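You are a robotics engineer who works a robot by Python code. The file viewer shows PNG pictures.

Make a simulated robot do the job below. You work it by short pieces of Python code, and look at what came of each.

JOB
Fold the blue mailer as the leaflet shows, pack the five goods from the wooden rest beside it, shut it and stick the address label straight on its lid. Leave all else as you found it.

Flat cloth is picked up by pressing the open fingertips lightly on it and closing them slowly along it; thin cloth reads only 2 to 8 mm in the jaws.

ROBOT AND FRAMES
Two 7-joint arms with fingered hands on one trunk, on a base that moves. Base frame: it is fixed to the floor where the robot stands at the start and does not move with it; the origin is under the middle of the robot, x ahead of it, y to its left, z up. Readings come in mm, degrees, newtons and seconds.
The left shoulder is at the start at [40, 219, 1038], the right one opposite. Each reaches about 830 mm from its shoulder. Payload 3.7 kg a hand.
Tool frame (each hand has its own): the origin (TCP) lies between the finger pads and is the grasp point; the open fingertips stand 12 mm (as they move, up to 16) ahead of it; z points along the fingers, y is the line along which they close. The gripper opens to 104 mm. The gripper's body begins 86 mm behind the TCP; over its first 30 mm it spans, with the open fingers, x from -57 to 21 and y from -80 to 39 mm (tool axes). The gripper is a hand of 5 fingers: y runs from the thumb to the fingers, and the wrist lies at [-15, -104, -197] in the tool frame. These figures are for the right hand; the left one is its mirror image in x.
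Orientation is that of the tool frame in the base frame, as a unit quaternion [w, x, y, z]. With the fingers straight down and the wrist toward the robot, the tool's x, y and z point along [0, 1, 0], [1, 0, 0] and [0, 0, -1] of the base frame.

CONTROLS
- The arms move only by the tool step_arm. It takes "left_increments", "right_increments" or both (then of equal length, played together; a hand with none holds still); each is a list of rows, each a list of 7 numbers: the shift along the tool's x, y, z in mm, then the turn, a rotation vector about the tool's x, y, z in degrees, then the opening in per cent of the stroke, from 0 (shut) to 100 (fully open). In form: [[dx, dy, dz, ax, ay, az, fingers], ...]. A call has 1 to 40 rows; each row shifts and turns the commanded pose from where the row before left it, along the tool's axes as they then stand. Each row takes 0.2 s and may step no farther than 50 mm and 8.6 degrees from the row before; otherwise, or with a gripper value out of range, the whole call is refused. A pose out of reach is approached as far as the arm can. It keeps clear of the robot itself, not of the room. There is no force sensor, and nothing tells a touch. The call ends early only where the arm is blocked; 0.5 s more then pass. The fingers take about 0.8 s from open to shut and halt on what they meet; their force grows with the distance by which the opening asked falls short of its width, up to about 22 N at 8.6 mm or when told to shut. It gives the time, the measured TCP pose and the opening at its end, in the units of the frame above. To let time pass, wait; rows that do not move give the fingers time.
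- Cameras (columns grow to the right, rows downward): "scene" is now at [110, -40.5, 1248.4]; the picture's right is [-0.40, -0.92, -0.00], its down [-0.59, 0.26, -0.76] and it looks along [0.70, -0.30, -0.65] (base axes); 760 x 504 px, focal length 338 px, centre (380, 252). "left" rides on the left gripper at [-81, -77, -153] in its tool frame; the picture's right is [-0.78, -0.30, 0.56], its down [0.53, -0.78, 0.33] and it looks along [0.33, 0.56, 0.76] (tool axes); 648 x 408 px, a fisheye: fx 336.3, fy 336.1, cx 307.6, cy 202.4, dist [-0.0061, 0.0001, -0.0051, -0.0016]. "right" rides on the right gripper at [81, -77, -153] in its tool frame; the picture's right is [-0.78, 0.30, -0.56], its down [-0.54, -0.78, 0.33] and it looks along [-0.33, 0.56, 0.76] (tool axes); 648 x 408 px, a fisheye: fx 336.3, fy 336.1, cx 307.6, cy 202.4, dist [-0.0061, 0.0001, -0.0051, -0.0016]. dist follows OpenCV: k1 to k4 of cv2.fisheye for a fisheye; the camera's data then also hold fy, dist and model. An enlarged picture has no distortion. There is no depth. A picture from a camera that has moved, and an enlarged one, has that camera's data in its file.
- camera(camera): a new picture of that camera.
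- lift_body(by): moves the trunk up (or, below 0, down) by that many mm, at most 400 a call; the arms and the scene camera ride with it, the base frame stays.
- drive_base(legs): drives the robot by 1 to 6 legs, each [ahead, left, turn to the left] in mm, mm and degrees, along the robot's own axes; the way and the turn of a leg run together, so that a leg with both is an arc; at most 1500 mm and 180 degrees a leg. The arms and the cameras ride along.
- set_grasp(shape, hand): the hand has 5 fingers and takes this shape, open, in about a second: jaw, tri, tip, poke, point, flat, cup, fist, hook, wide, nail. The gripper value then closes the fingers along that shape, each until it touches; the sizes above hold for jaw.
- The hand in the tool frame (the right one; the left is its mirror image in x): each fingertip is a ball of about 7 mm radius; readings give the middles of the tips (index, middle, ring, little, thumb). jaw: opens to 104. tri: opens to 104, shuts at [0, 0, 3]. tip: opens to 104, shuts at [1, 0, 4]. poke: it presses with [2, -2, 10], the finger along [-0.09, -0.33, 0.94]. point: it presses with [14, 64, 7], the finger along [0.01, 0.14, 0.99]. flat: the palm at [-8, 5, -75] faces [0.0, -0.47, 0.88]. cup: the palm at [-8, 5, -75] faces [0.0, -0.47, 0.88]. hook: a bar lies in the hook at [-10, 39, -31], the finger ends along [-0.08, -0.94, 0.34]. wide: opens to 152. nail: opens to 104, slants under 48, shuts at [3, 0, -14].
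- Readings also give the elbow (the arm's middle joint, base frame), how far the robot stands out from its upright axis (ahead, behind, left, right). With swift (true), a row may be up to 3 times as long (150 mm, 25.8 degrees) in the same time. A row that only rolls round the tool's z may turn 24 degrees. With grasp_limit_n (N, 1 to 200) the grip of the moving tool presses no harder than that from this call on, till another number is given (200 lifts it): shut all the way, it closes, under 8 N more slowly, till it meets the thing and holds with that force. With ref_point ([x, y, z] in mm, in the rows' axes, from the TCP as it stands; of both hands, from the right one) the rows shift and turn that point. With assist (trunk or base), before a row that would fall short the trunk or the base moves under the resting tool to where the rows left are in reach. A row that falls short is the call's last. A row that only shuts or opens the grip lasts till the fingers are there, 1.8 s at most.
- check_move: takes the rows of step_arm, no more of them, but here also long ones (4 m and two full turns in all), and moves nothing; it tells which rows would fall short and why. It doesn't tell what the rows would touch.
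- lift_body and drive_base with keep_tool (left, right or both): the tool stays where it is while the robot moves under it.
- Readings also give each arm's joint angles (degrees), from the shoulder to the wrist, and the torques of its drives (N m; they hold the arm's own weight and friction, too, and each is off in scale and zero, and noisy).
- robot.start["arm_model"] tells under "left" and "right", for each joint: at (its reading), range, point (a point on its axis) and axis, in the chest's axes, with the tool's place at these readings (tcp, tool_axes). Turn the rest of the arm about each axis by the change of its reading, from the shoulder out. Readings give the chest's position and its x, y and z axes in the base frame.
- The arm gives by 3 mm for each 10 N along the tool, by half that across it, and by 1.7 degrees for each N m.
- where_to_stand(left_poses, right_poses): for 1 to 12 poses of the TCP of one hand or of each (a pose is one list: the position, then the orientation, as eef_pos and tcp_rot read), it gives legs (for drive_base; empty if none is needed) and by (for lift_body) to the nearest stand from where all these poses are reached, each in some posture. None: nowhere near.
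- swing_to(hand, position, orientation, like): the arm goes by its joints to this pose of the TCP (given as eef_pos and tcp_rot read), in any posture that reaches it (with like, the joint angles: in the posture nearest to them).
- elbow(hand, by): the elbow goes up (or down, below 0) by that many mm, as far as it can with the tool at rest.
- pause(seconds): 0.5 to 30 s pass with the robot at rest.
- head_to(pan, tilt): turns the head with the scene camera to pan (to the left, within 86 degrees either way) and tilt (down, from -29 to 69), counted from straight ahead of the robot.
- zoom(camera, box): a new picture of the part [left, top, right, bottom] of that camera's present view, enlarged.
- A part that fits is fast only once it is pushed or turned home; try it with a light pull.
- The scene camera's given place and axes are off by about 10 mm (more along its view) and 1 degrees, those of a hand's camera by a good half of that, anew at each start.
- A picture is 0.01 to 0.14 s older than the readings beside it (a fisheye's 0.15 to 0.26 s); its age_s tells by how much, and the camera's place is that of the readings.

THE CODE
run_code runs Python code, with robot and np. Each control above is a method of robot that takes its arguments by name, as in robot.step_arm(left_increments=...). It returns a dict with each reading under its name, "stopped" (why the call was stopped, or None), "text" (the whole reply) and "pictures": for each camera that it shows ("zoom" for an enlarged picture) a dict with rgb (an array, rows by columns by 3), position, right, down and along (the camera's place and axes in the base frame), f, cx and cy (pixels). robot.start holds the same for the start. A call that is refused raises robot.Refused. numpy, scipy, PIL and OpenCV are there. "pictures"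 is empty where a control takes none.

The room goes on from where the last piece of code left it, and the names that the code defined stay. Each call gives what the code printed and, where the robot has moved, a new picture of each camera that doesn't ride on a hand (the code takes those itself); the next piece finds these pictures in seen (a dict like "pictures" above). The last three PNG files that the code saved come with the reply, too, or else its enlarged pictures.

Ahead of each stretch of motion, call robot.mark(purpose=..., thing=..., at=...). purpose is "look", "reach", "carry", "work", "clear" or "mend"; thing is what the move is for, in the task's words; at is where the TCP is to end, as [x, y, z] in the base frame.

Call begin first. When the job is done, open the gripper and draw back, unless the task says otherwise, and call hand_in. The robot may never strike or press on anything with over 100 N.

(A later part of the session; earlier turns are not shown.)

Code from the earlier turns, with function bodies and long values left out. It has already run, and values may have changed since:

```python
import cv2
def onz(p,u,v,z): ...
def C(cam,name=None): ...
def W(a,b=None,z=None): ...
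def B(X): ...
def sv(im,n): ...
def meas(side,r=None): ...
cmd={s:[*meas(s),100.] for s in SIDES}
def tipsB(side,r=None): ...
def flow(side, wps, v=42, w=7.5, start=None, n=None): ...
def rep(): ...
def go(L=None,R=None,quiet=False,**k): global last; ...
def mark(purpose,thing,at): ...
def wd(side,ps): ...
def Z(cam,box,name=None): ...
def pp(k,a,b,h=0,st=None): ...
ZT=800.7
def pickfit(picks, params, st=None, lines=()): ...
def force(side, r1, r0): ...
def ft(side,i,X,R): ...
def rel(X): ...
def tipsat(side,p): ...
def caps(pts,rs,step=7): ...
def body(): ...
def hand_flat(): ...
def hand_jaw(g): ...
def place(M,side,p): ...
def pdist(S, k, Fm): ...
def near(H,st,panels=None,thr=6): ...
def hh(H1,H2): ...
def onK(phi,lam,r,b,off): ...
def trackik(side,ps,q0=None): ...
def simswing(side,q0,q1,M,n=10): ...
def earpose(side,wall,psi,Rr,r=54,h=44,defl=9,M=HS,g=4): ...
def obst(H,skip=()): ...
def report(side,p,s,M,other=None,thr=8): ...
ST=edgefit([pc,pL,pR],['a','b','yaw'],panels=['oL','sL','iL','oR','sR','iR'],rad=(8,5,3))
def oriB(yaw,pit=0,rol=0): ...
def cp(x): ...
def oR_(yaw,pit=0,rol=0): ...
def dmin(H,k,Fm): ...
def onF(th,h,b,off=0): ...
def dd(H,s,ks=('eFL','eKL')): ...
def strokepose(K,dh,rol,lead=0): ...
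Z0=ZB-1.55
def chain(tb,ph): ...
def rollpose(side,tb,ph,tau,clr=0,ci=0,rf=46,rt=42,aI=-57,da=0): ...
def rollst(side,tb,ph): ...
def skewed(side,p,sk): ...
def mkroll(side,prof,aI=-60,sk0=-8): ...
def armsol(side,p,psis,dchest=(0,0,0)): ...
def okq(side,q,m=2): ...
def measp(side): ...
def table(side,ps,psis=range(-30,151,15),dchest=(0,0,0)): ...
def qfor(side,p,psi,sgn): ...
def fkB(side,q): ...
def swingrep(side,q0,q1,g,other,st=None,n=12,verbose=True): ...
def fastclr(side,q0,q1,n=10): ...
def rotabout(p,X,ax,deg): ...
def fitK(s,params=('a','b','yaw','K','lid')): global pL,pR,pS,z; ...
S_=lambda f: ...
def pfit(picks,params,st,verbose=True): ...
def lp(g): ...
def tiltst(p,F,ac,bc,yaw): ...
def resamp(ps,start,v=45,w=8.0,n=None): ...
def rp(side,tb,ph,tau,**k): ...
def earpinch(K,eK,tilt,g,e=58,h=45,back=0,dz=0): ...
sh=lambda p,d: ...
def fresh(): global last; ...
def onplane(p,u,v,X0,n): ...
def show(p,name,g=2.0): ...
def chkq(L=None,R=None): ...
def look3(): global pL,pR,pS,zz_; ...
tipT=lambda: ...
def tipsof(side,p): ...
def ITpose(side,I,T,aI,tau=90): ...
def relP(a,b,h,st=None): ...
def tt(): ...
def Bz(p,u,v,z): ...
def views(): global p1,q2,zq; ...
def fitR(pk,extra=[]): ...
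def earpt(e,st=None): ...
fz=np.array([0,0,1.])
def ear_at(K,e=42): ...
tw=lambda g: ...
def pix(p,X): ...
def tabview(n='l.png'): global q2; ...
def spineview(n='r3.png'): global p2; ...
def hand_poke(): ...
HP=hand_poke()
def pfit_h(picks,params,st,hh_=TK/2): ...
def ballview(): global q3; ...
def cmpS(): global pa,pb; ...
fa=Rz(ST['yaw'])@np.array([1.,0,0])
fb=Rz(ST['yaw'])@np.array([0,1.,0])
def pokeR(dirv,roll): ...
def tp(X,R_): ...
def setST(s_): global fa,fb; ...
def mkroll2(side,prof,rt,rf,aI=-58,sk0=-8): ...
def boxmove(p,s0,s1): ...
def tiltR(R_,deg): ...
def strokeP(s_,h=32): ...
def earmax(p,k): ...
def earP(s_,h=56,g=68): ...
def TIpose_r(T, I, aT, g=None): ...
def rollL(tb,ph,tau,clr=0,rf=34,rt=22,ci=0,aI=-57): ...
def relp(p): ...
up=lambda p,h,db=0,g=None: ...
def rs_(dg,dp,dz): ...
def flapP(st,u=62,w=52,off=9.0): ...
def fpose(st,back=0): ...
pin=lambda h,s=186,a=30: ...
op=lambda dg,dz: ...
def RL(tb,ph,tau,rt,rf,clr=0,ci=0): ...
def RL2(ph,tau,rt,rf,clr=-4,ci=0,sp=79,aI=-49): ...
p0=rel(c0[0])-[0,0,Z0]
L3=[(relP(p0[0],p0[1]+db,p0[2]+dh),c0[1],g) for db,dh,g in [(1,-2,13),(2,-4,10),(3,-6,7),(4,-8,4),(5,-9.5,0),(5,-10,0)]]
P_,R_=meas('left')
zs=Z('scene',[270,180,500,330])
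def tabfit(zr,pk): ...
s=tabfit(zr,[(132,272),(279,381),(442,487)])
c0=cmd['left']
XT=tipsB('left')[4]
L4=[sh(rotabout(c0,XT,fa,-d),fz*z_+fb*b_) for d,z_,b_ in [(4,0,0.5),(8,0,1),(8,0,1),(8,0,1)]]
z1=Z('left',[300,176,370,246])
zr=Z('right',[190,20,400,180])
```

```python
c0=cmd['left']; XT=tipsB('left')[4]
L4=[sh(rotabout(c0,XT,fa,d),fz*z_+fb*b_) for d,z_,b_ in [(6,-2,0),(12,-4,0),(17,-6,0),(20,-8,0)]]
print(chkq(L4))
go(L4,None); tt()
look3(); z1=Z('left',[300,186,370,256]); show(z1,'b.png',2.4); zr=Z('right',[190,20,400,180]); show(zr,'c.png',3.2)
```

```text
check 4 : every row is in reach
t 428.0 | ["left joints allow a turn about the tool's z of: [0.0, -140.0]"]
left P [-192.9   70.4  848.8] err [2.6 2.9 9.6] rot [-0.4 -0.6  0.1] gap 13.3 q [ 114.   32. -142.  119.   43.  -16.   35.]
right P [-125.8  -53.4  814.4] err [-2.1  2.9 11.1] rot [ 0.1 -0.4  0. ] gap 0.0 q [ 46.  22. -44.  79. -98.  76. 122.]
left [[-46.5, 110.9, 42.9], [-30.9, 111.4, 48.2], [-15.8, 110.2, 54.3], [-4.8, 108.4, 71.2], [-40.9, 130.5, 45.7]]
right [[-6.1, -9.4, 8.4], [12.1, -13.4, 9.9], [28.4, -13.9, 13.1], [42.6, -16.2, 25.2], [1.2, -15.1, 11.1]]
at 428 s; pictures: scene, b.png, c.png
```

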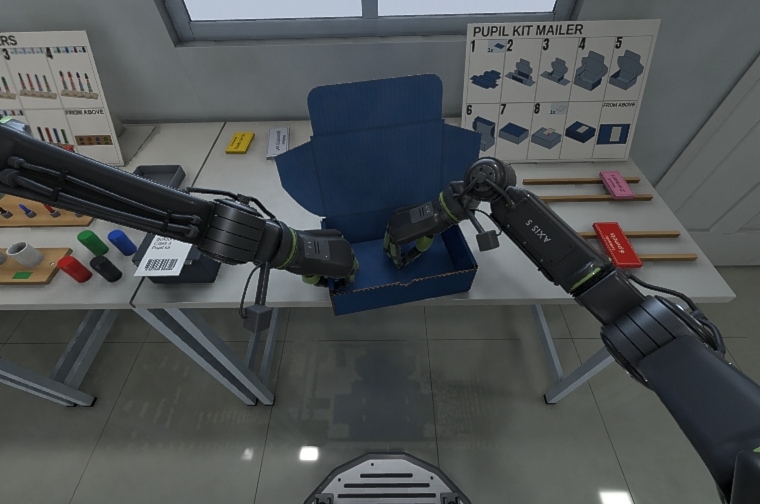

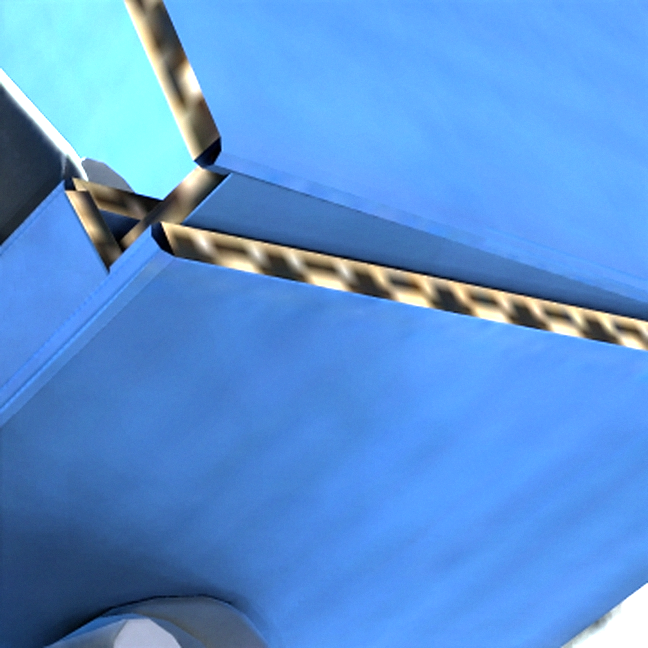

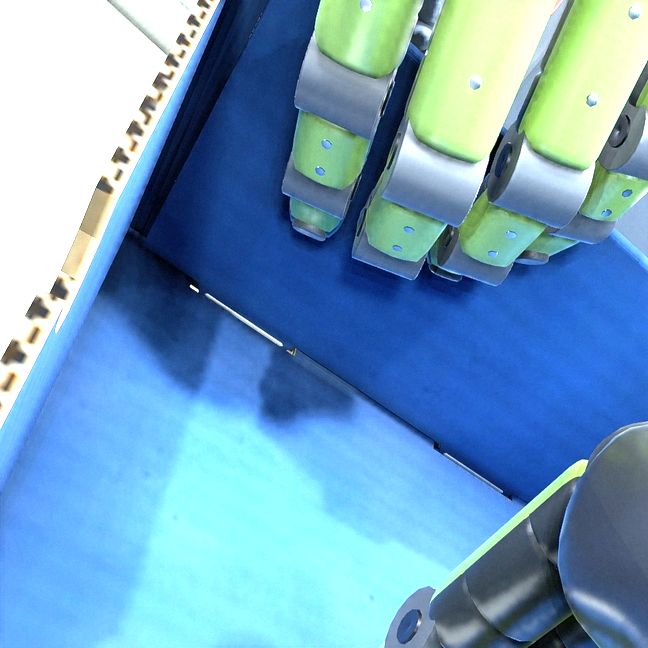

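```python
setST(dict(sL=68,iL=111,oL=90))
tPr=np.array([1.7,3.8,3.6]); tpr=lambda X,R_: (np.array(X)-R_@tPr,R_,100)
Pl,Rl=meas('left'); Hl=place(hand_jaw(12),'left',(Pl,Rl,12))
for yw in (60,73,85):
  for a_ in (22,30,38):
    R_=oriB(yw,19,0); p=tpr(relP(a_,117,87),R_); H=place(HP,'right',p)
    print(yw,a_,hh(H,Hl),[x for x in near(H,ST,thr=14) if x[2]!='index'][:3],wd('right',[p]))
```

```text
60 22 (-7, 'thumb', 'little') [] [448.]
60 30 (-1, 'thumb', 'little') [] [456.]
60 38 (6, 'thumb', 'little') [(7.3, 'lid', 'little', [211, 101], 'in'), (10.1, 'dL', 'little', [211, 112], 'in')] [464.]
73 22 (2, 'thumb', 'little') [] [482.]
73 30 (9, 'thumb', 'little') [(12.7, 'dL', 'little', [210, 112], 'in'), (12.7, 'lid', 'little', [210, 111], 'in')] [489.]
73 38 (16, 'thumb', 'little') [(4.9, 'dL', 'little', [212, 112], 'in'), (4.9, 'lid', 'little', [212, 111], 'in')] [497.]
85 22 (9, 'thumb', 'little') [] [515.]
85 30 (16, 'thumb', 'little') [(13.8, 'dL', 'little', [210, 116], 'in')] [523.]
85 38 (24, 'thumb', 'little') [(6.2, 'dL', 'little', [212, 118], 'in'), (6.8, 'lid', 'little', [210, 112], 'in')] [531.]
at 428 s; pictures: none, as the robot has not moved
```

```python
Rk=oriB(83,19,0); c0=cmd['right']
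hov=tpr(relP(28,115.5,100),Rk)
mark('reach','blue mailer: ridge of the left side wall',hov[0])
Ra=flow('right',[(c0[0]+fz*30,c0[1],0),(relP(14,0,112),oriB(83,14,0),0)],v=40,w=7)
go(None,Ra,quiet=True)
last=robot.set_grasp(shape='poke',hand='right'); cmd['right'][2]=100
Rb=flow('right',[tpr(relP(27,80,118),Rk),hov],v=40,w=7)
print([hh(place(HP,'right',p),Hl) for p in Rb])
go(None,Rb); tt()
pR=C('right'); c=pix(pR,tipsB('right')[0]); q3=Z('right',[c[0]-60,c[1]-50,c[0]+60,c[1]+70]); show(q3,'a.png',2.2)
pL=C('left'); show(pL,'b.png',1.7); zs=Z('scene',[290,190,410,310]); show(zs,'c.png',1.9)
```

```text
[(39, 'index', 'little'), (27, 'index', 'little'), (17, 'thumb', 'little')]
t 432.9 | ["right joints allow a turn about the tool's z of: [30.0, -70.0]"]
left P [-192.5   70.2  848.4] err [3.  2.7 9.2] rot [-0.4 -0.5  0. ] gap 13.3 q [ 114.   32. -142.  119.   43.  -16.   35.]
right P [-122.4   75.2  909. ] err [-0.4  0.8  4.6] rot [-0.1 -0.2  0.1] gap 0.0 q [ 54.   8. -44.  75. -96.  73. 130.]
left [[-46.1, 110.6, 42.5], [-31.2, 110.3, 47.6], [-15.4, 109.8, 53.9], [-4.4, 108.0, 70.7], [-40.5, 130.2, 45.3]]
right [[27.9, 113.9, 104.3], [35.4, 91.5, 150.0], [50.6, 83.8, 157.0], [62.2, 80.3, 163.0], [20.5, 96.4, 144.6]]
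at 433 s; pictures: scene, a.png, b.png, c.png
```

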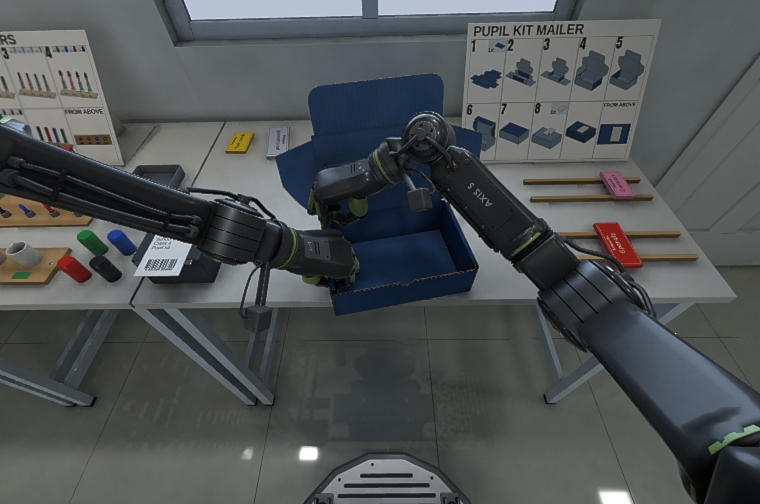

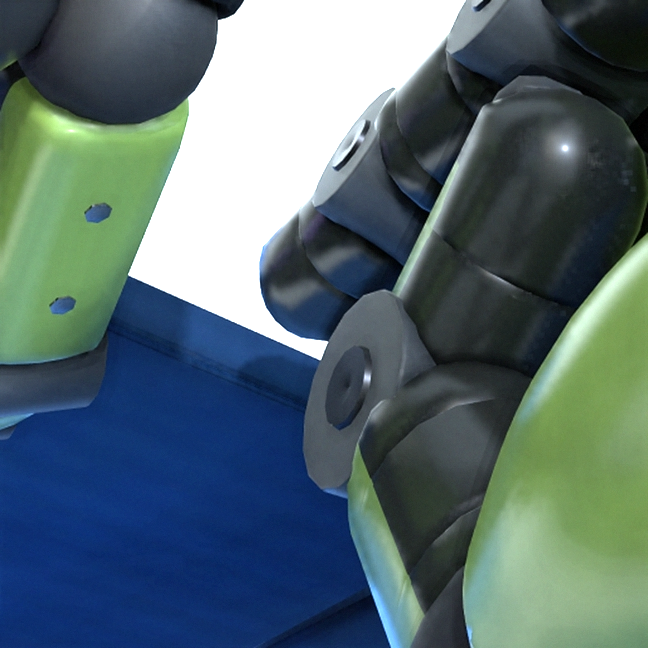

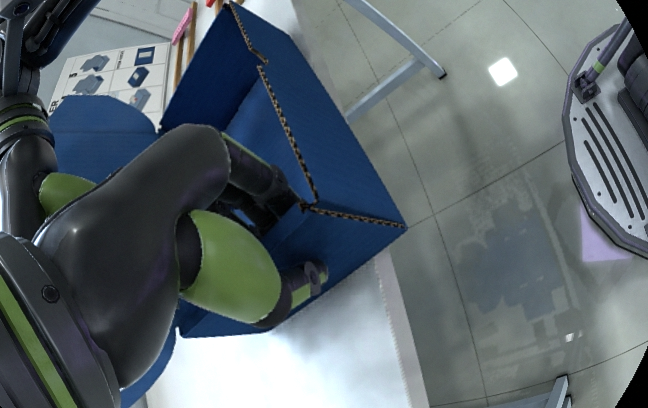

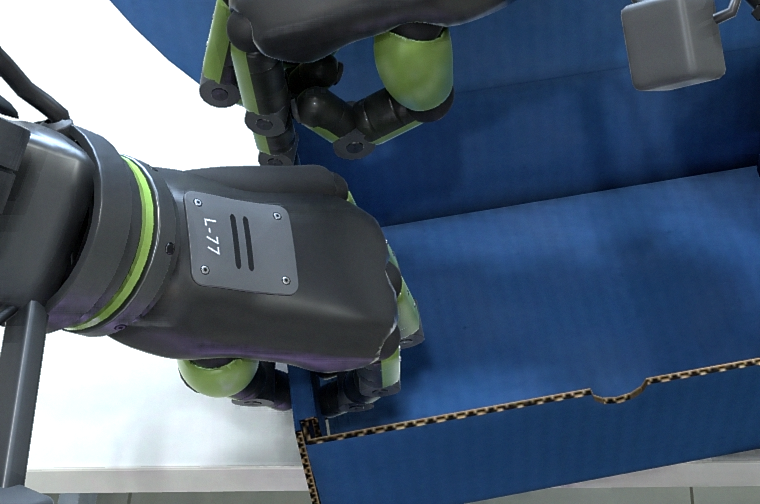

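```python
def ray_rel(p,uv,h):
    X=B(onz(p,uv,Z0+h)); return rel(np.ravel(X))-[0,0,Z0]
im=np.clip(q3['rgb']*2.2,0,255).astype(np.uint8).copy()
for (s_,h_),col in (((117.2,82.8),(255,0,0)),((115.6,81.2),(255,255,0)),((123.8,80.3),(0,255,0))):
    uv=np.array([pix(q3,relP(a_,s_,h_)) for a_ in (-10,60)]).astype(np.int32); cv2.polylines(im,[uv],False,col,1)
Xb=tipsB('right')[0]; u=pix(q3,Xb); d=np.linalg.norm(W(*Xb)-q3['position']); cv2.circle(im,(int(u[0]),int(u[1])),int(7*q3['f']/d),(0,255,0),1)
P_,R_=meas('right'); Xb2=P_+R_@tPr; u=pix(q3,Xb2); cv2.circle(im,(int(u[0]),int(u[1])),int(7*q3['f']/d),(255,0,255),1); print(rel(Xb2)-[0,0,Z0])
sv(im,'a.png')
```

```text
[ 27.8 116.4 104.6]
at 433 s; pictures: a.png
```

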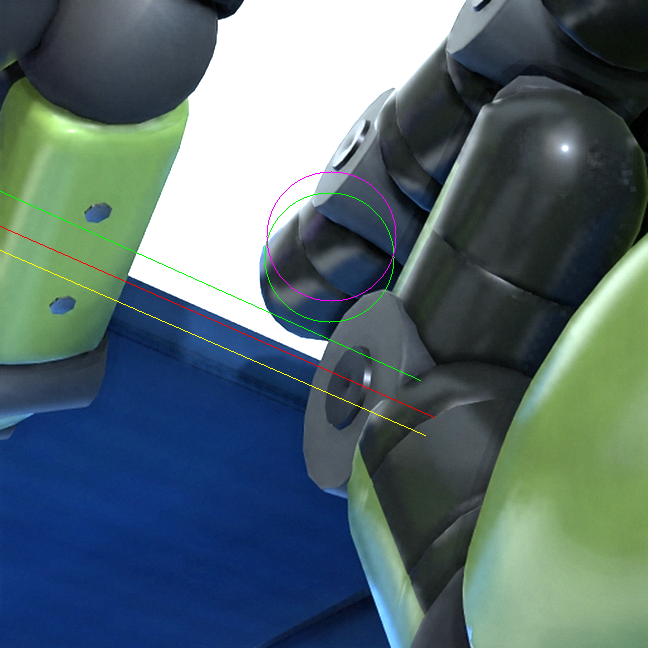

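```python
pk=lambda h,s=116.3: tpr(relP(28,s,h),Rk)
mark('work','blue mailer: press the left tabs into their slots',pk(84)[0])
go(None,[pk(88),pk(82),pk(77),pk(73),pk(70.5)]); tt()
pR=C('right'); c=pix(pR,tipsB('right')[0]); q3=Z('right',[c[0]-60,c[1]-50,c[0]+60,c[1]+70]); show(q3,'a.png',2.2)
z1=Z('left',[272,170,342,240]); show(z1,'b.png',2.4); 
c=pix(pR,relP(-40,116,2)); q2=Z('right',[c[0]-50,c[1]-45,c[0]+70,c[1]+75]); show(q2,'c.png',3.4)
```

```text
t 434.4 | ["right joints allow a turn about the tool's z of: [50.0, -60.0]"]
left P [-192.7   70.1  848.4] err [2.8 2.7 9.2] rot [-0.5 -0.6  0. ] gap 13.3 q [ 114.   32. -142.  119.   43.  -16.   35.]
right P [-123.    76.8  890.2] err [-0.8  1.6 15.3] rot [ 0.8 -0.7  0. ] gap 0.0 q [ 52.   8. -44.  74. -96.  72. 127.]
left [[-46.3, 110.6, 42.5], [-31.4, 110.3, 47.6], [-15.6, 109.9, 53.9], [-4.7, 108.0, 70.8], [-40.0, 130.4, 46.5]]
right [[27.6, 115.6, 85.5], [34.6, 92.6, 131.0], [49.7, 84.9, 138.1], [61.2, 81.2, 144.1], [19.8, 97.6, 125.5]]
at 434 s; pictures: scene, a.png, b.png, c.png
```

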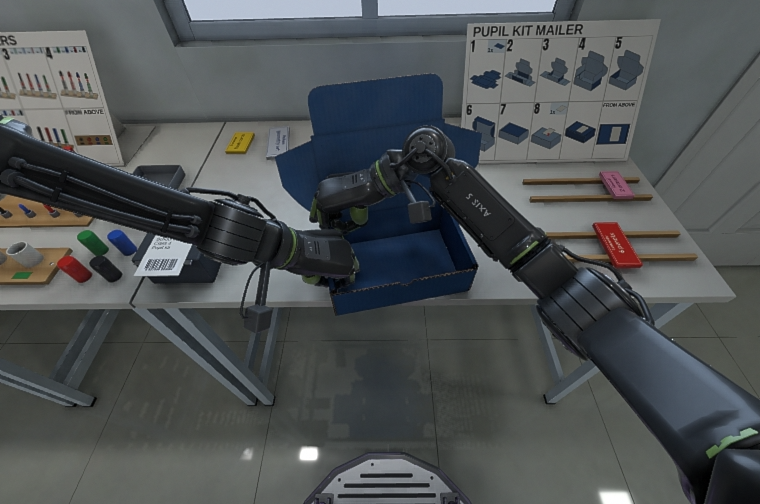

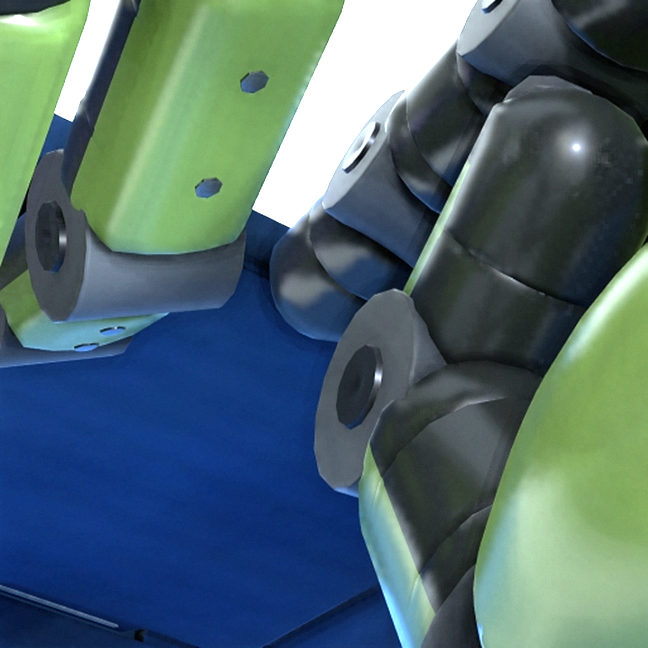

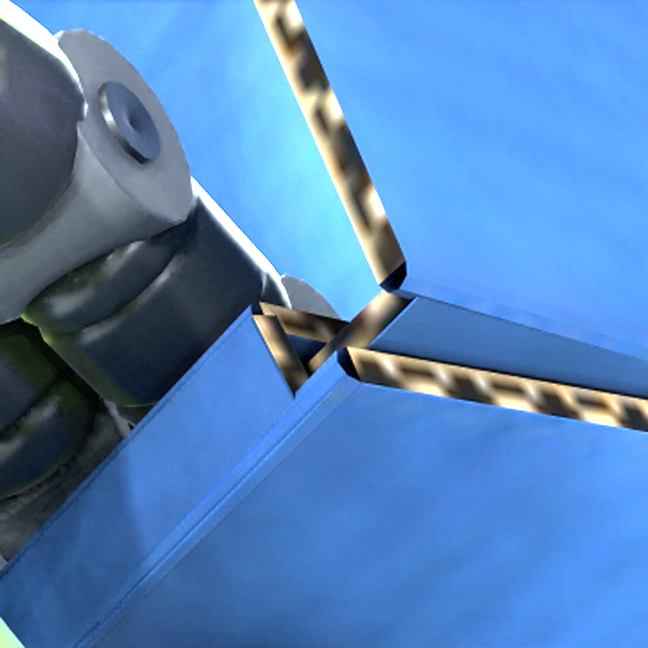

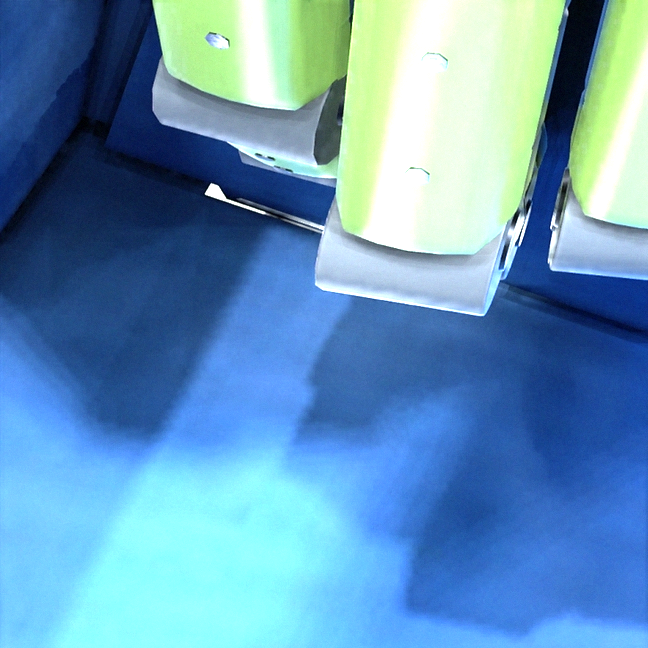

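```python
def views():
    global pR,q3,z1,q2
    pR=C('right'); c=pix(pR,relP(42,116,2)); q3=Z('right',[c[0]-40,c[1]-40,c[0]+40,c[1]+40]); show(q3,'a.png',3.6)
    z1=Z('left',[282,184,332,234]); show(z1,'b.png',2.4); 
    c=pix(pR,relP(-46,116,2)); q2=Z('right',[c[0]-35,c[1]-35,c[0]+35,c[1]+35]); show(q2,'c.png',3.6)
go(None,[pk(68,117),pk(65.5,117.5),pk(65.5,117.5)]); tt(); views()
```

```text
t 435.5 | ["right joints allow a turn about the tool's z of: [50.0, -60.0]"]
left P [-191.8   69.8  847.3] err [3.7 2.4 8.1] rot [-0.4 -0.6  0.1] gap 13.0 q [ 114.   32. -142.  119.   43.  -16.   35.]
right P [-123.2   76.8  890.8] err [-0.8  0.4 20.9] rot [ 1.3 -0.7 -0. ] gap 0.0 q [ 52.   8. -44.  73. -96.  71. 126.]
left [[-45.5, 110.2, 41.4], [-30.3, 109.2, 45.5], [-14.8, 109.5, 52.8], [-3.9, 107.6, 69.7], [-39.2, 129.9, 45.4]]
right [[27.0, 113.9, 86.3], [34.3, 92.3, 131.5], [49.3, 84.5, 138.5], [60.9, 80.8, 144.6], [19.5, 97.3, 126.0]]
at 435 s; pictures: scene, a.png, b.png, c.png
```

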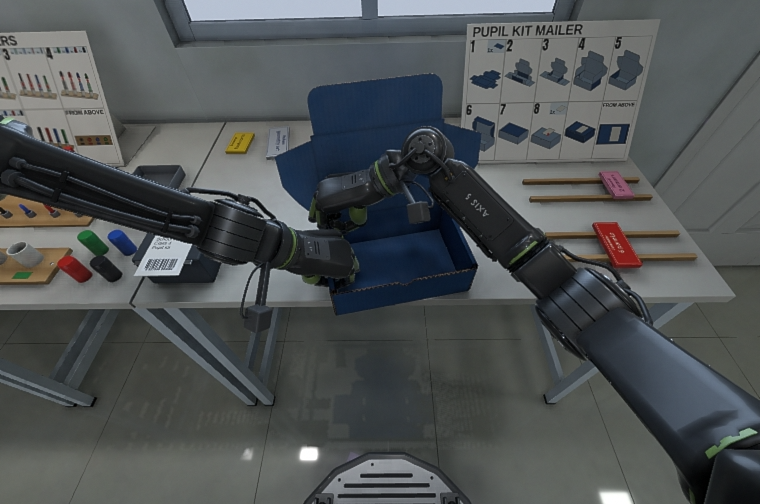

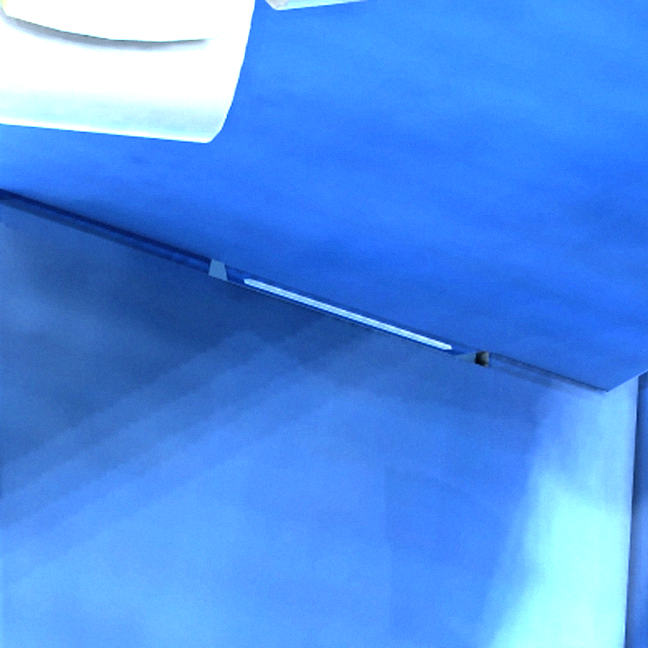

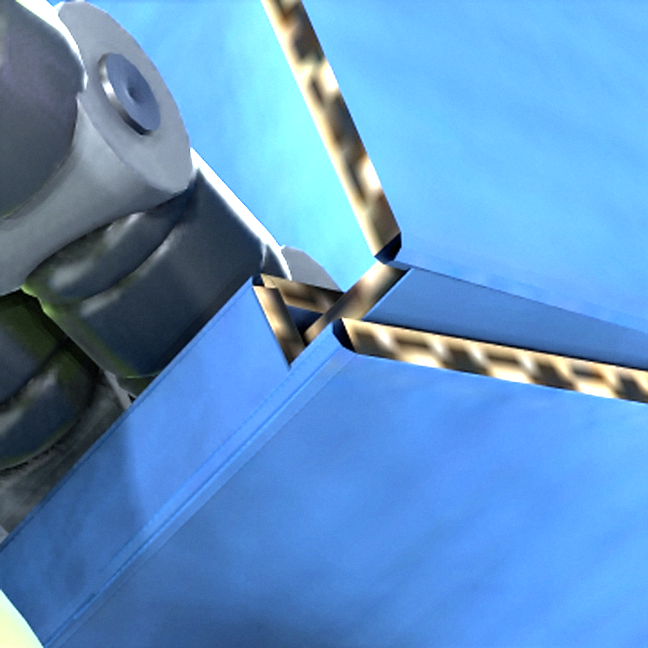

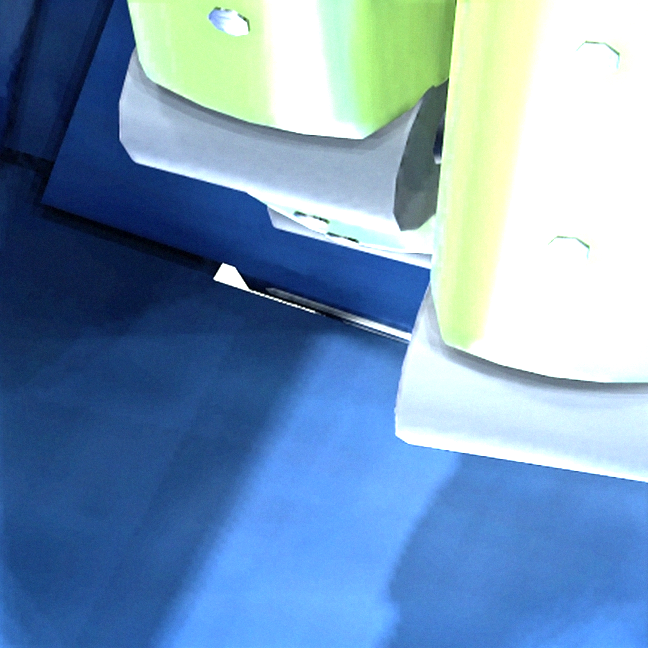

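```python
c0=cmd['left']
go([sh(c0,fz*1),sh(c0,fz*2),sh(c0,fz*2)],None,grasp_limit_n=12); tt(); views()
```

```text
t 436.6 | ["left joints allow a turn about the tool's z of: [0.0, -140.0]"]
left P [-192.5   70.9  847. ] err [3.  3.4 5.8] rot [-0.4 -0.4  0.1] gap 13.8 q [ 114.   32. -142.  119.   43.  -16.   35.]
right P [-121.6   79.4  889.2] err [ 0.9  3.  19.3] rot [ 1.3 -0.7 -0.1] gap 0.0 q [ 52.   8. -44.  73. -96.  71. 126.]
left [[-46.5, 110.4, 40.9], [-28.7, 109.3, 44.3], [-14.4, 110.8, 53.3], [-3.8, 106.8, 68.0], [-39.7, 131.1, 45.1]]
right [[27.3, 113.8, 84.8], [36.4, 94.4, 129.9], [51.4, 86.6, 136.9], [63.0, 82.9, 142.9], [21.6, 99.5, 124.4]]
at 437 s; pictures: scene, a.png, b.png, c.png
```

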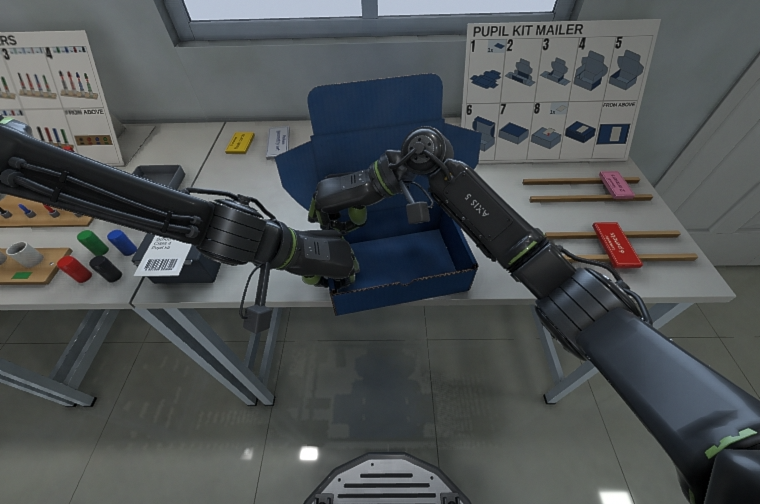

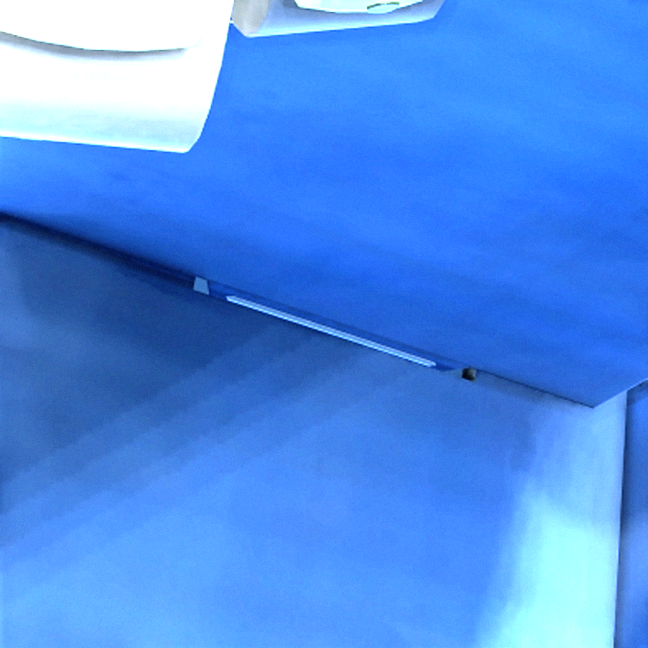

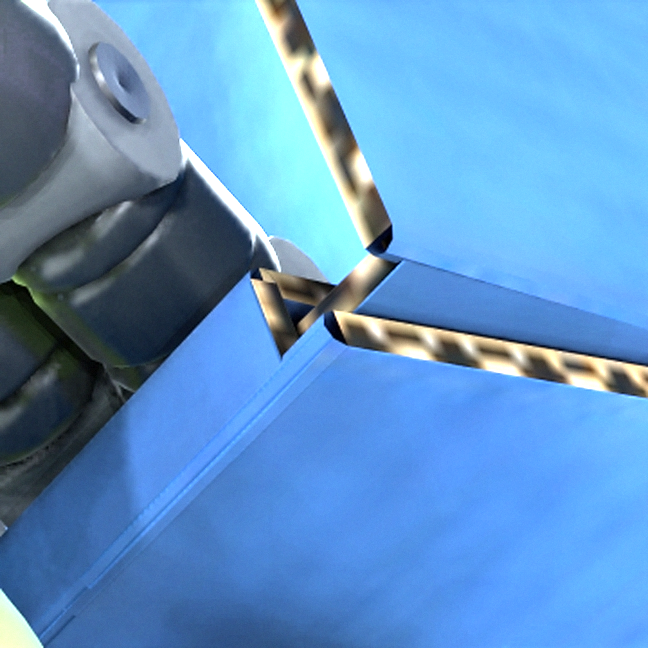

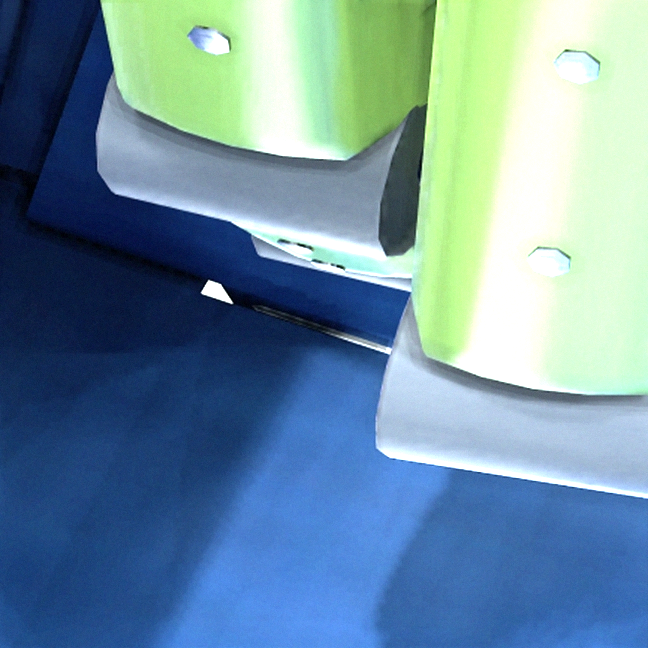

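```python
pS=C('scene')
c=pix(pS,relP(42,-115,2)); za=Z('scene',[c[0]-22,c[1]-18,c[0]+22,c[1]+18]); show(za,'a.png',4.5)
c=pix(pS,relP(-76,-120,79)); zb=Z('scene',[c[0]-14,c[1]-11,c[0]+14,c[1]+11])
c=pix(pS,relP(-76,120,79)); zc=Z('scene',[c[0]-14,c[1]-11,c[0]+14,c[1]+11])
sv(np.clip(np.hstack([zc['rgb'],zb['rgb']])*2.6,0,255).astype(np.uint8),'b.png')
c=pix(pR,relP(42,116,2)); q3=Z('right',[c[0]-22,c[1]-16,c[0]+26,c[1]+32]); show(q3,'c.png',3.6)
```

```text
at 437 s; pictures: a.png, b.png, c.png
```

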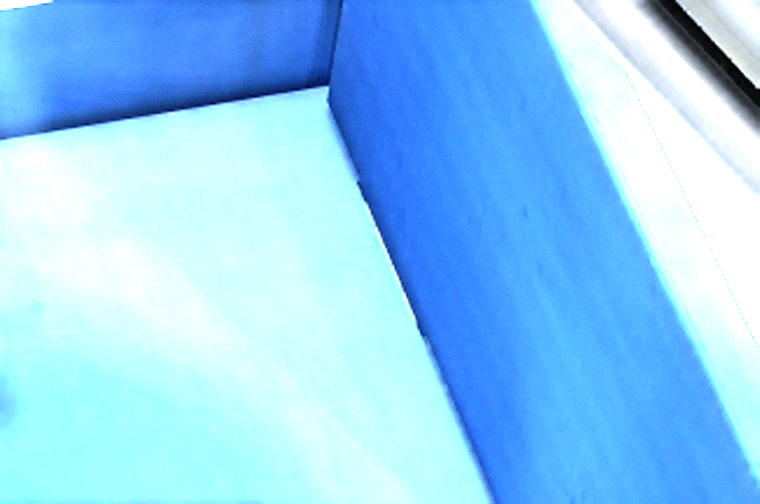

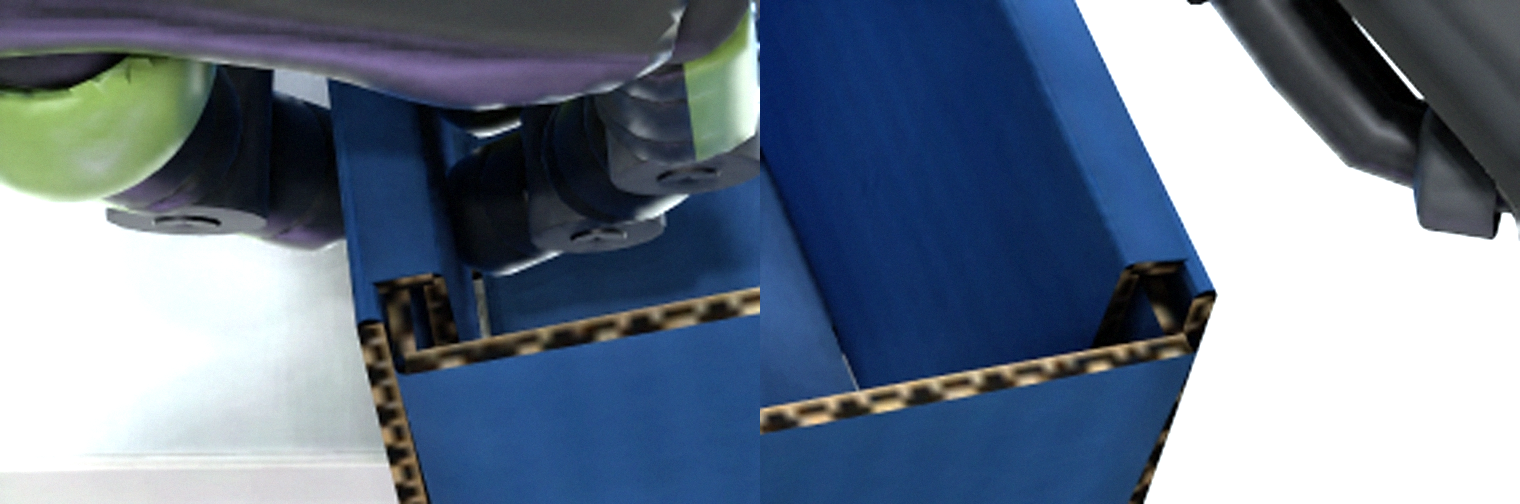

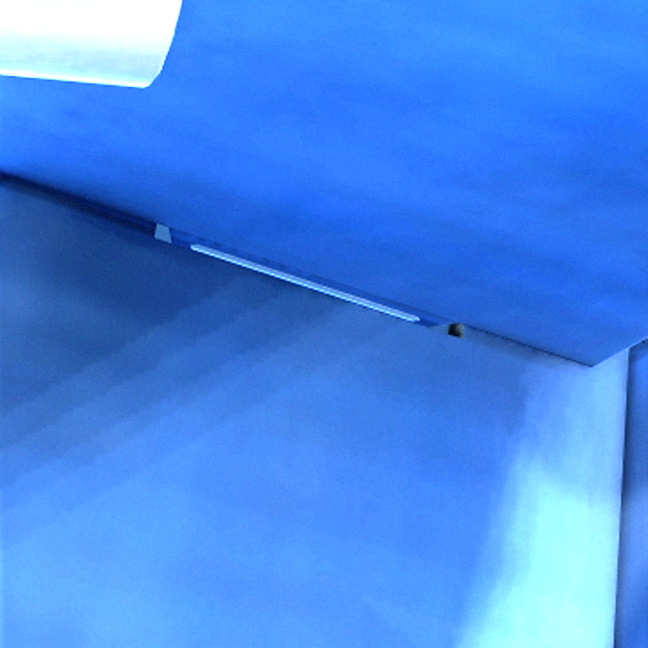

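```python
z1=Z('left',[294,199,318,223]); show(z1,'a.png',2.6)
for sL in (65,70,75,80,85,90):
    s=dict(ST,sL=sL,iL=180-sL)
    u=pix(z1,pp('sL',-76.4,202,-1.55,s)); v=pix(z1,pp('sL',-76.4,208.5,-1.55,s)); d=np.ravel(v)-np.ravel(u)
    u2=pix(zc,pp('sL',-76.4,202,-1.55,s)); v2=pix(zc,pp('sL',-76.4,208.5,-1.55,s)); d2=np.ravel(v2)-np.ravel(u2)
    sr=dict(ST,sR=sL,iR=180-sL); u3=pix(zb,pp('sR',-76.4,-202,-1.55,sr)); v3=pix(zb,pp('sR',-76.4,-208.5,-1.55,sr)); d3=np.ravel(v3)-np.ravel(u3)
    print(sL,d.round(0),np.degrees(np.arctan2(-d[0],-d[1])).round(1),d2.round(0),d3.round(0))
```

```text
65 [-66. -86.] 37.7 [ 55. -25.] [-48.  -6.]
70 [-61. -88.] 34.7 [ 58. -23.] [-51.  -3.]
75 [-54. -89.] 31.5 [ 61. -20.] [-54.   0.]
80 [-48. -89.] 28.2 [ 63. -17.] [-56.   4.]
85 [-41. -89.] 24.8 [ 64. -14.] [-58.   7.]
90 [-34. -88.] 21.0 [ 65. -11.] [-59.  10.]
at 437 s; pictures: a.png
```

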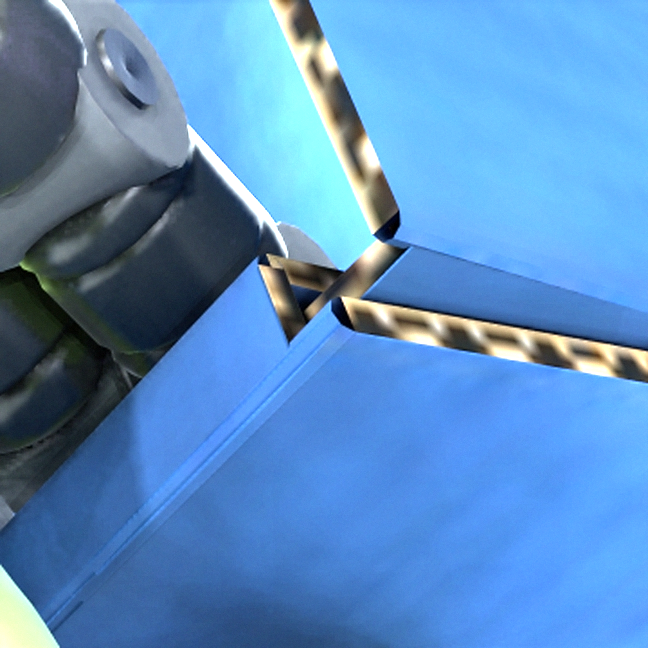

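```python
setST(dict(sL=87,iL=93))
Ru=[pk(76,117),pk(88,117),pk(104,115),tpr(relP(22,92,126),Rk)]
mark('clear','blue mailer: left side wall',Ru[-1][0])
go(None,Ru); tt()
z1=Z('left',[294,199,318,223]); show(z1,'a.png',2.6)
pR=C('right'); c=pix(pR,relP(42,116,2)); q3=Z('right',[c[0]-24,c[1]-20,c[0]+24,c[1]+28]); show(q3,'b.png',3.6)
print({k:v for k,v in last.items() if 'left' not in k and 'right' not in k and k not in('text','pictures')})
c0=cmd['left']
for dy in (0,-5,-10):
    s1=dict(ST,a=ST['a']+70,b=ST['b']-0,yaw=ST['yaw']+dy)
    Ld=resamp([boxmove(c0,ST,s1)],c0,v=22); print(dy,chkq(Ld))
```

```text
t 437.9 | ["right joints allow a turn about the tool's z of: [30.0, -90.0]"]
left P [-192.2   71.2  845.2] err [3.3 3.7 4. ] rot [-0.3 -0.2  0.2] gap 12.5 q [ 114.   32. -142.  119.   43.  -16.   35.]
right P [-125.9   50.9  933.1] err [-2.5  0.7  2.7] rot [-0.1 -0.4 -0.2] gap 0.0 q [ 54.  11. -42.  79. -95.  77. 132.]
left [[-45.0, 111.1, 37.7], [-29.0, 110.2, 43.4], [-13.8, 110.6, 50.2], [-3.4, 104.8, 65.6], [-39.3, 130.7, 42.0]]
right [[19.0, 89.2, 128.3], [27.1, 68.3, 174.2], [42.2, 60.6, 181.2], [53.8, 56.9, 187.2], [12.2, 73.3, 168.7]]
{'stopped': None, 't': 437.9, 'robot x, y, heading': [7.7, -357.5, -7.7], 'stands out': [570.0, 353.0, 454.0, 341.0], 'chest position': [14.3, -356.4, 1148.4], 'chest axes': [[0.9909, -0.1345, -0.0012], [0.1345, 0.9909, -0.0004], [0.0012, 0.0003, 1.0]], 'head pan, tilt': [0.0, 51.9]}
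0 check 4 : every row is in reach
-5 check 4 : every row is in reach
-10 check 5 : every row is in reach
at 438 s; pictures: scene, a.png, b.png
```

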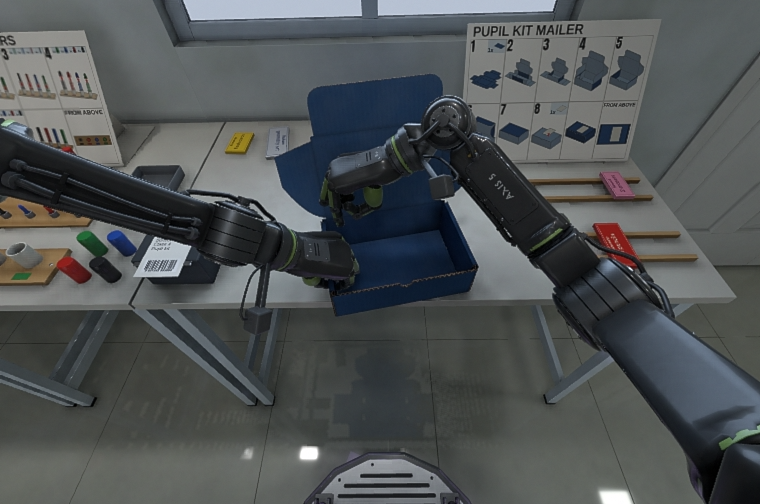

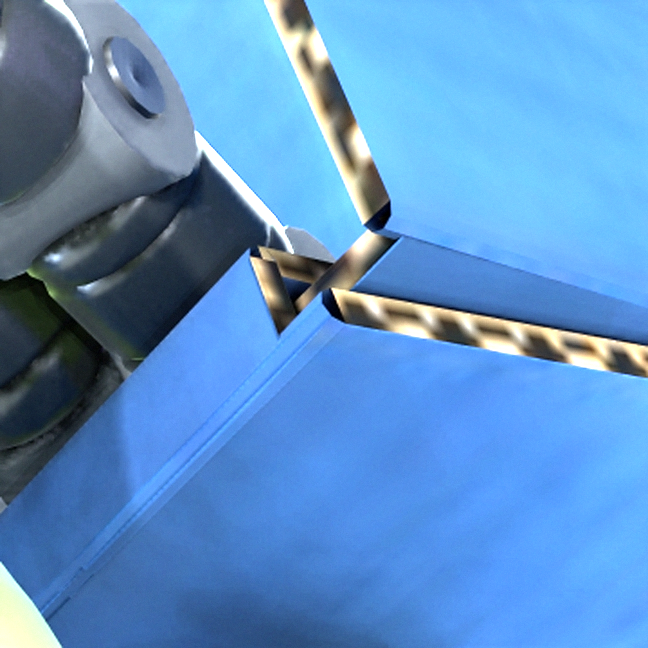

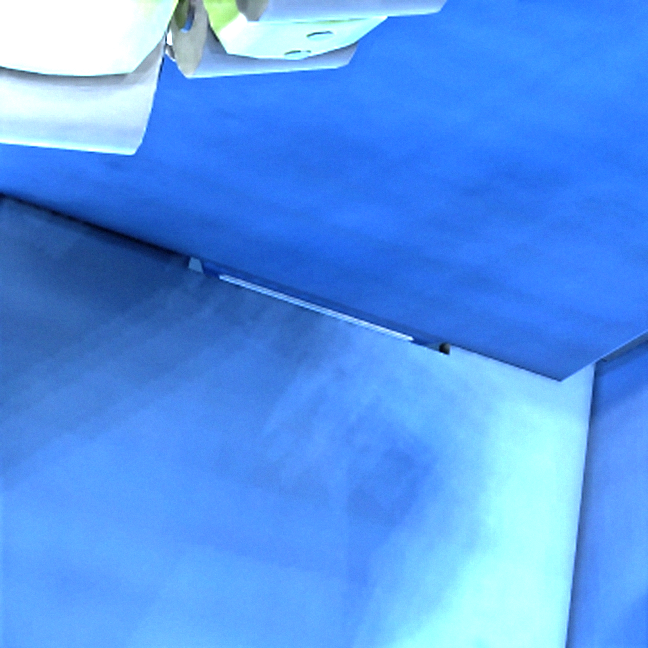

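```python
print({k:v for k,v in robot.start.items() if k not in('text','pictures','arm_model') and 'joint' not in k})
pS=C('scene')
for nm,(u,v),z in [('leg L',(263,402),0),('leg L2',(250,402),0),('leg R',(552,402),0),('leg far L',(88,404),0),('base front z=150',(388,453),150),('base front z=300',(388,453),300)]:
    print(nm,np.round(B(onz(pS,u,v,z)),0))
print('robot',B(np.array([7.7,-357.5,0])))
zg=Z('scene',[200,110,320,190]); show(zg,'a.png',1.4)
zf=Z('scene',[180,300,620,504]); show(zf,'b.png',1.8)
```

```text
{'stopped': None, 't': 0.0, 'left_eef_pos': [592.3, 45.8, 1030.6], 'left_tcp_rot': [-0.001, 0.707, 0.707, 0.001], 'left_finger_gap': 103.2, 'left_shape': 'jaw', 'left_fingertips': [[-5.9, 58.5, 2.9], [11.5, 58.6, 3.6], [28.4, 59.8, 0.1], [42.4, 56.8, -18.8], [-0.8, -58.5, 1.9]], 'left_elbow': [357.1, 218.6, 1014.7], 'right_eef_pos': [368.7, -359.1, 1094.7], 'right_tcp_rot': [-0.002, 0.708, 0.707, 0.0], 'right_finger_gap': 103.5, 'right_shape': 'jaw', 'right_fingertips': [[6.0, 58.3, 3.0], [-11.2, 58.6, 3.5], [-28.0, 58.5, 0.3], [-42.7, 56.9, -19.1], [0.7, -59.0, 2.2]], 'right_elbow': [22.5, -501.3, 1179.0], 'trunk travel left (down, up)': [-275.0, 196.0], 'robot x, y, heading': [0.6, 3.9, 0.3], 'stands out': [668.0, 409.0, 286.0, 581.0], 'chest position': [1.6, -2.9, 1037.7], 'chest axes': [[1.0, 0.0, -0.0012], [0.0, 1.0, 0.0018], [0.0012, -0.0018, 1.0]], 'head pan, tilt': [-23.4, 40.1]}
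leg L [-164.  445.    0.]
leg L2 [-164.  494.    0.]
leg R [-172. -634.    0.]
leg far L [-166. 1112.    0.]
base front z=150 [-354.  -23.  150.]
base front z=300 [-374.  -23.  300.]
robot [-620.5  -19.4    0. ]
at 438 s; pictures: a.png, b.png
```

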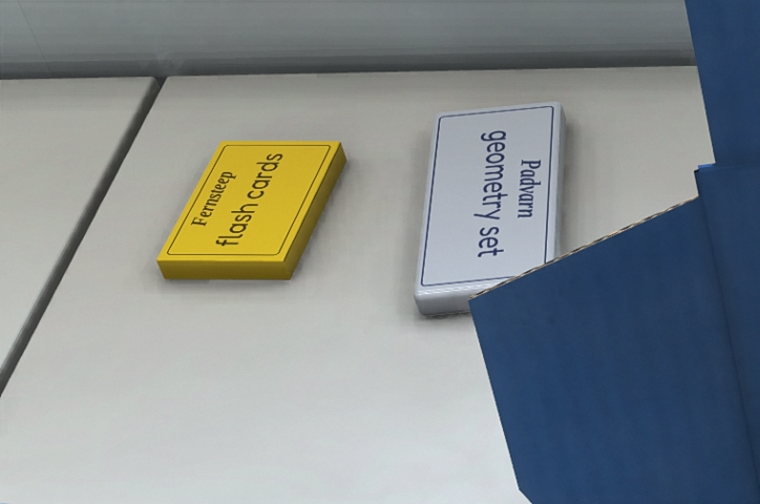

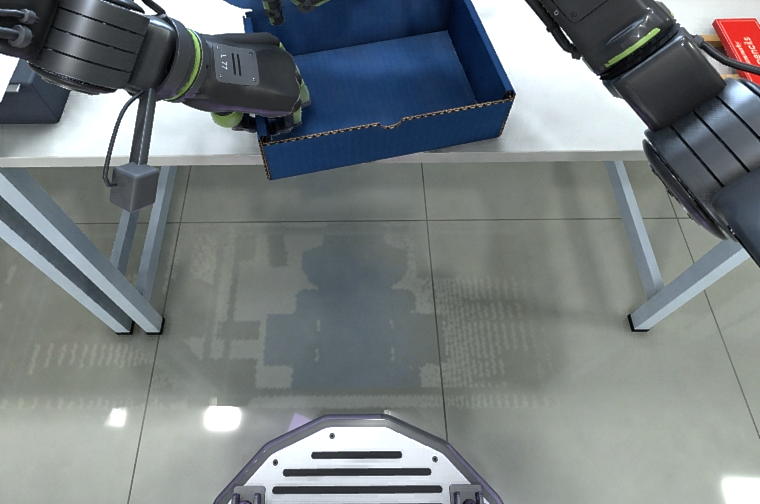

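```python
def onB(p,uv,z): return np.ravel(B(onz(p,uv[0],uv[1],z)))
def thick(p,top,bot,z0=ZT):
    Xb=onB(p,bot,z0); hs=np.arange(5,40,0.25); d=[np.linalg.norm(onB(p,top,z0+h)[:2]-Xb[:2]) for h in hs]; return hs[np.argmin(d)],min(d)
def rect(p,uvs,z):
    X=np.array([onB(p,u,z) for u in uvs]); e=[X[(i+1)%4]-X[i] for i in range(4)]
    print(' corners',X[:,:2].round(0).tolist(),'sides',[round(float(np.linalg.norm(x)),1) for x in e],'dirs',[round(float(np.degrees(np.arctan2(x[1],x[0]))),1) for x in e],'centre',X.mean(0).round(1)); return X
print('flash',thick(zg,(157,261),(163,279)),thick(zg,(291,262),(289,280)))
rect(zg,[(157,261),(291,262),(340,141),(220,141)],ZT+16)
print('geo',thick(zg,(416,293),(421,317)))
rect(zg,[(415,294),(553,281),(563,100),(436,111)],ZT+18)
c0=cmd['left']; s1=dict(ST,a=-50,b=-68,yaw=-1)
Ld=resamp([boxmove(c0,ST,s1)],c0,v=22); print(len(Ld),chkq(Ld))
```

```text
flash (np.float64(8.75), np.float64(0.7488685355684436)) (np.float64(7.75), np.float64(3.446674585472251))
 corners [[246.0, 396.0], [244.0, 339.0], [334.0, 339.0], [335.0, 393.0]] sides [57.0, 89.8, 54.0, 89.2] dirs [-92.5, 0.2, 88.0, 178.3] centre [289.7 366.5 816.7]
geo (np.float64(11.5), np.float64(1.1960020683781916))
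 corners [[217.0, 281.0], [224.0, 225.0], [360.0, 244.0], [353.0, 300.0]] sides [55.8, 136.8, 56.4, 137.0] dirs [-82.7, 7.8, 97.1, -172.0] centre [288.5 262.2 818.7]
5 check 5 : every row is in reach
at 438 s; pictures: scene
```

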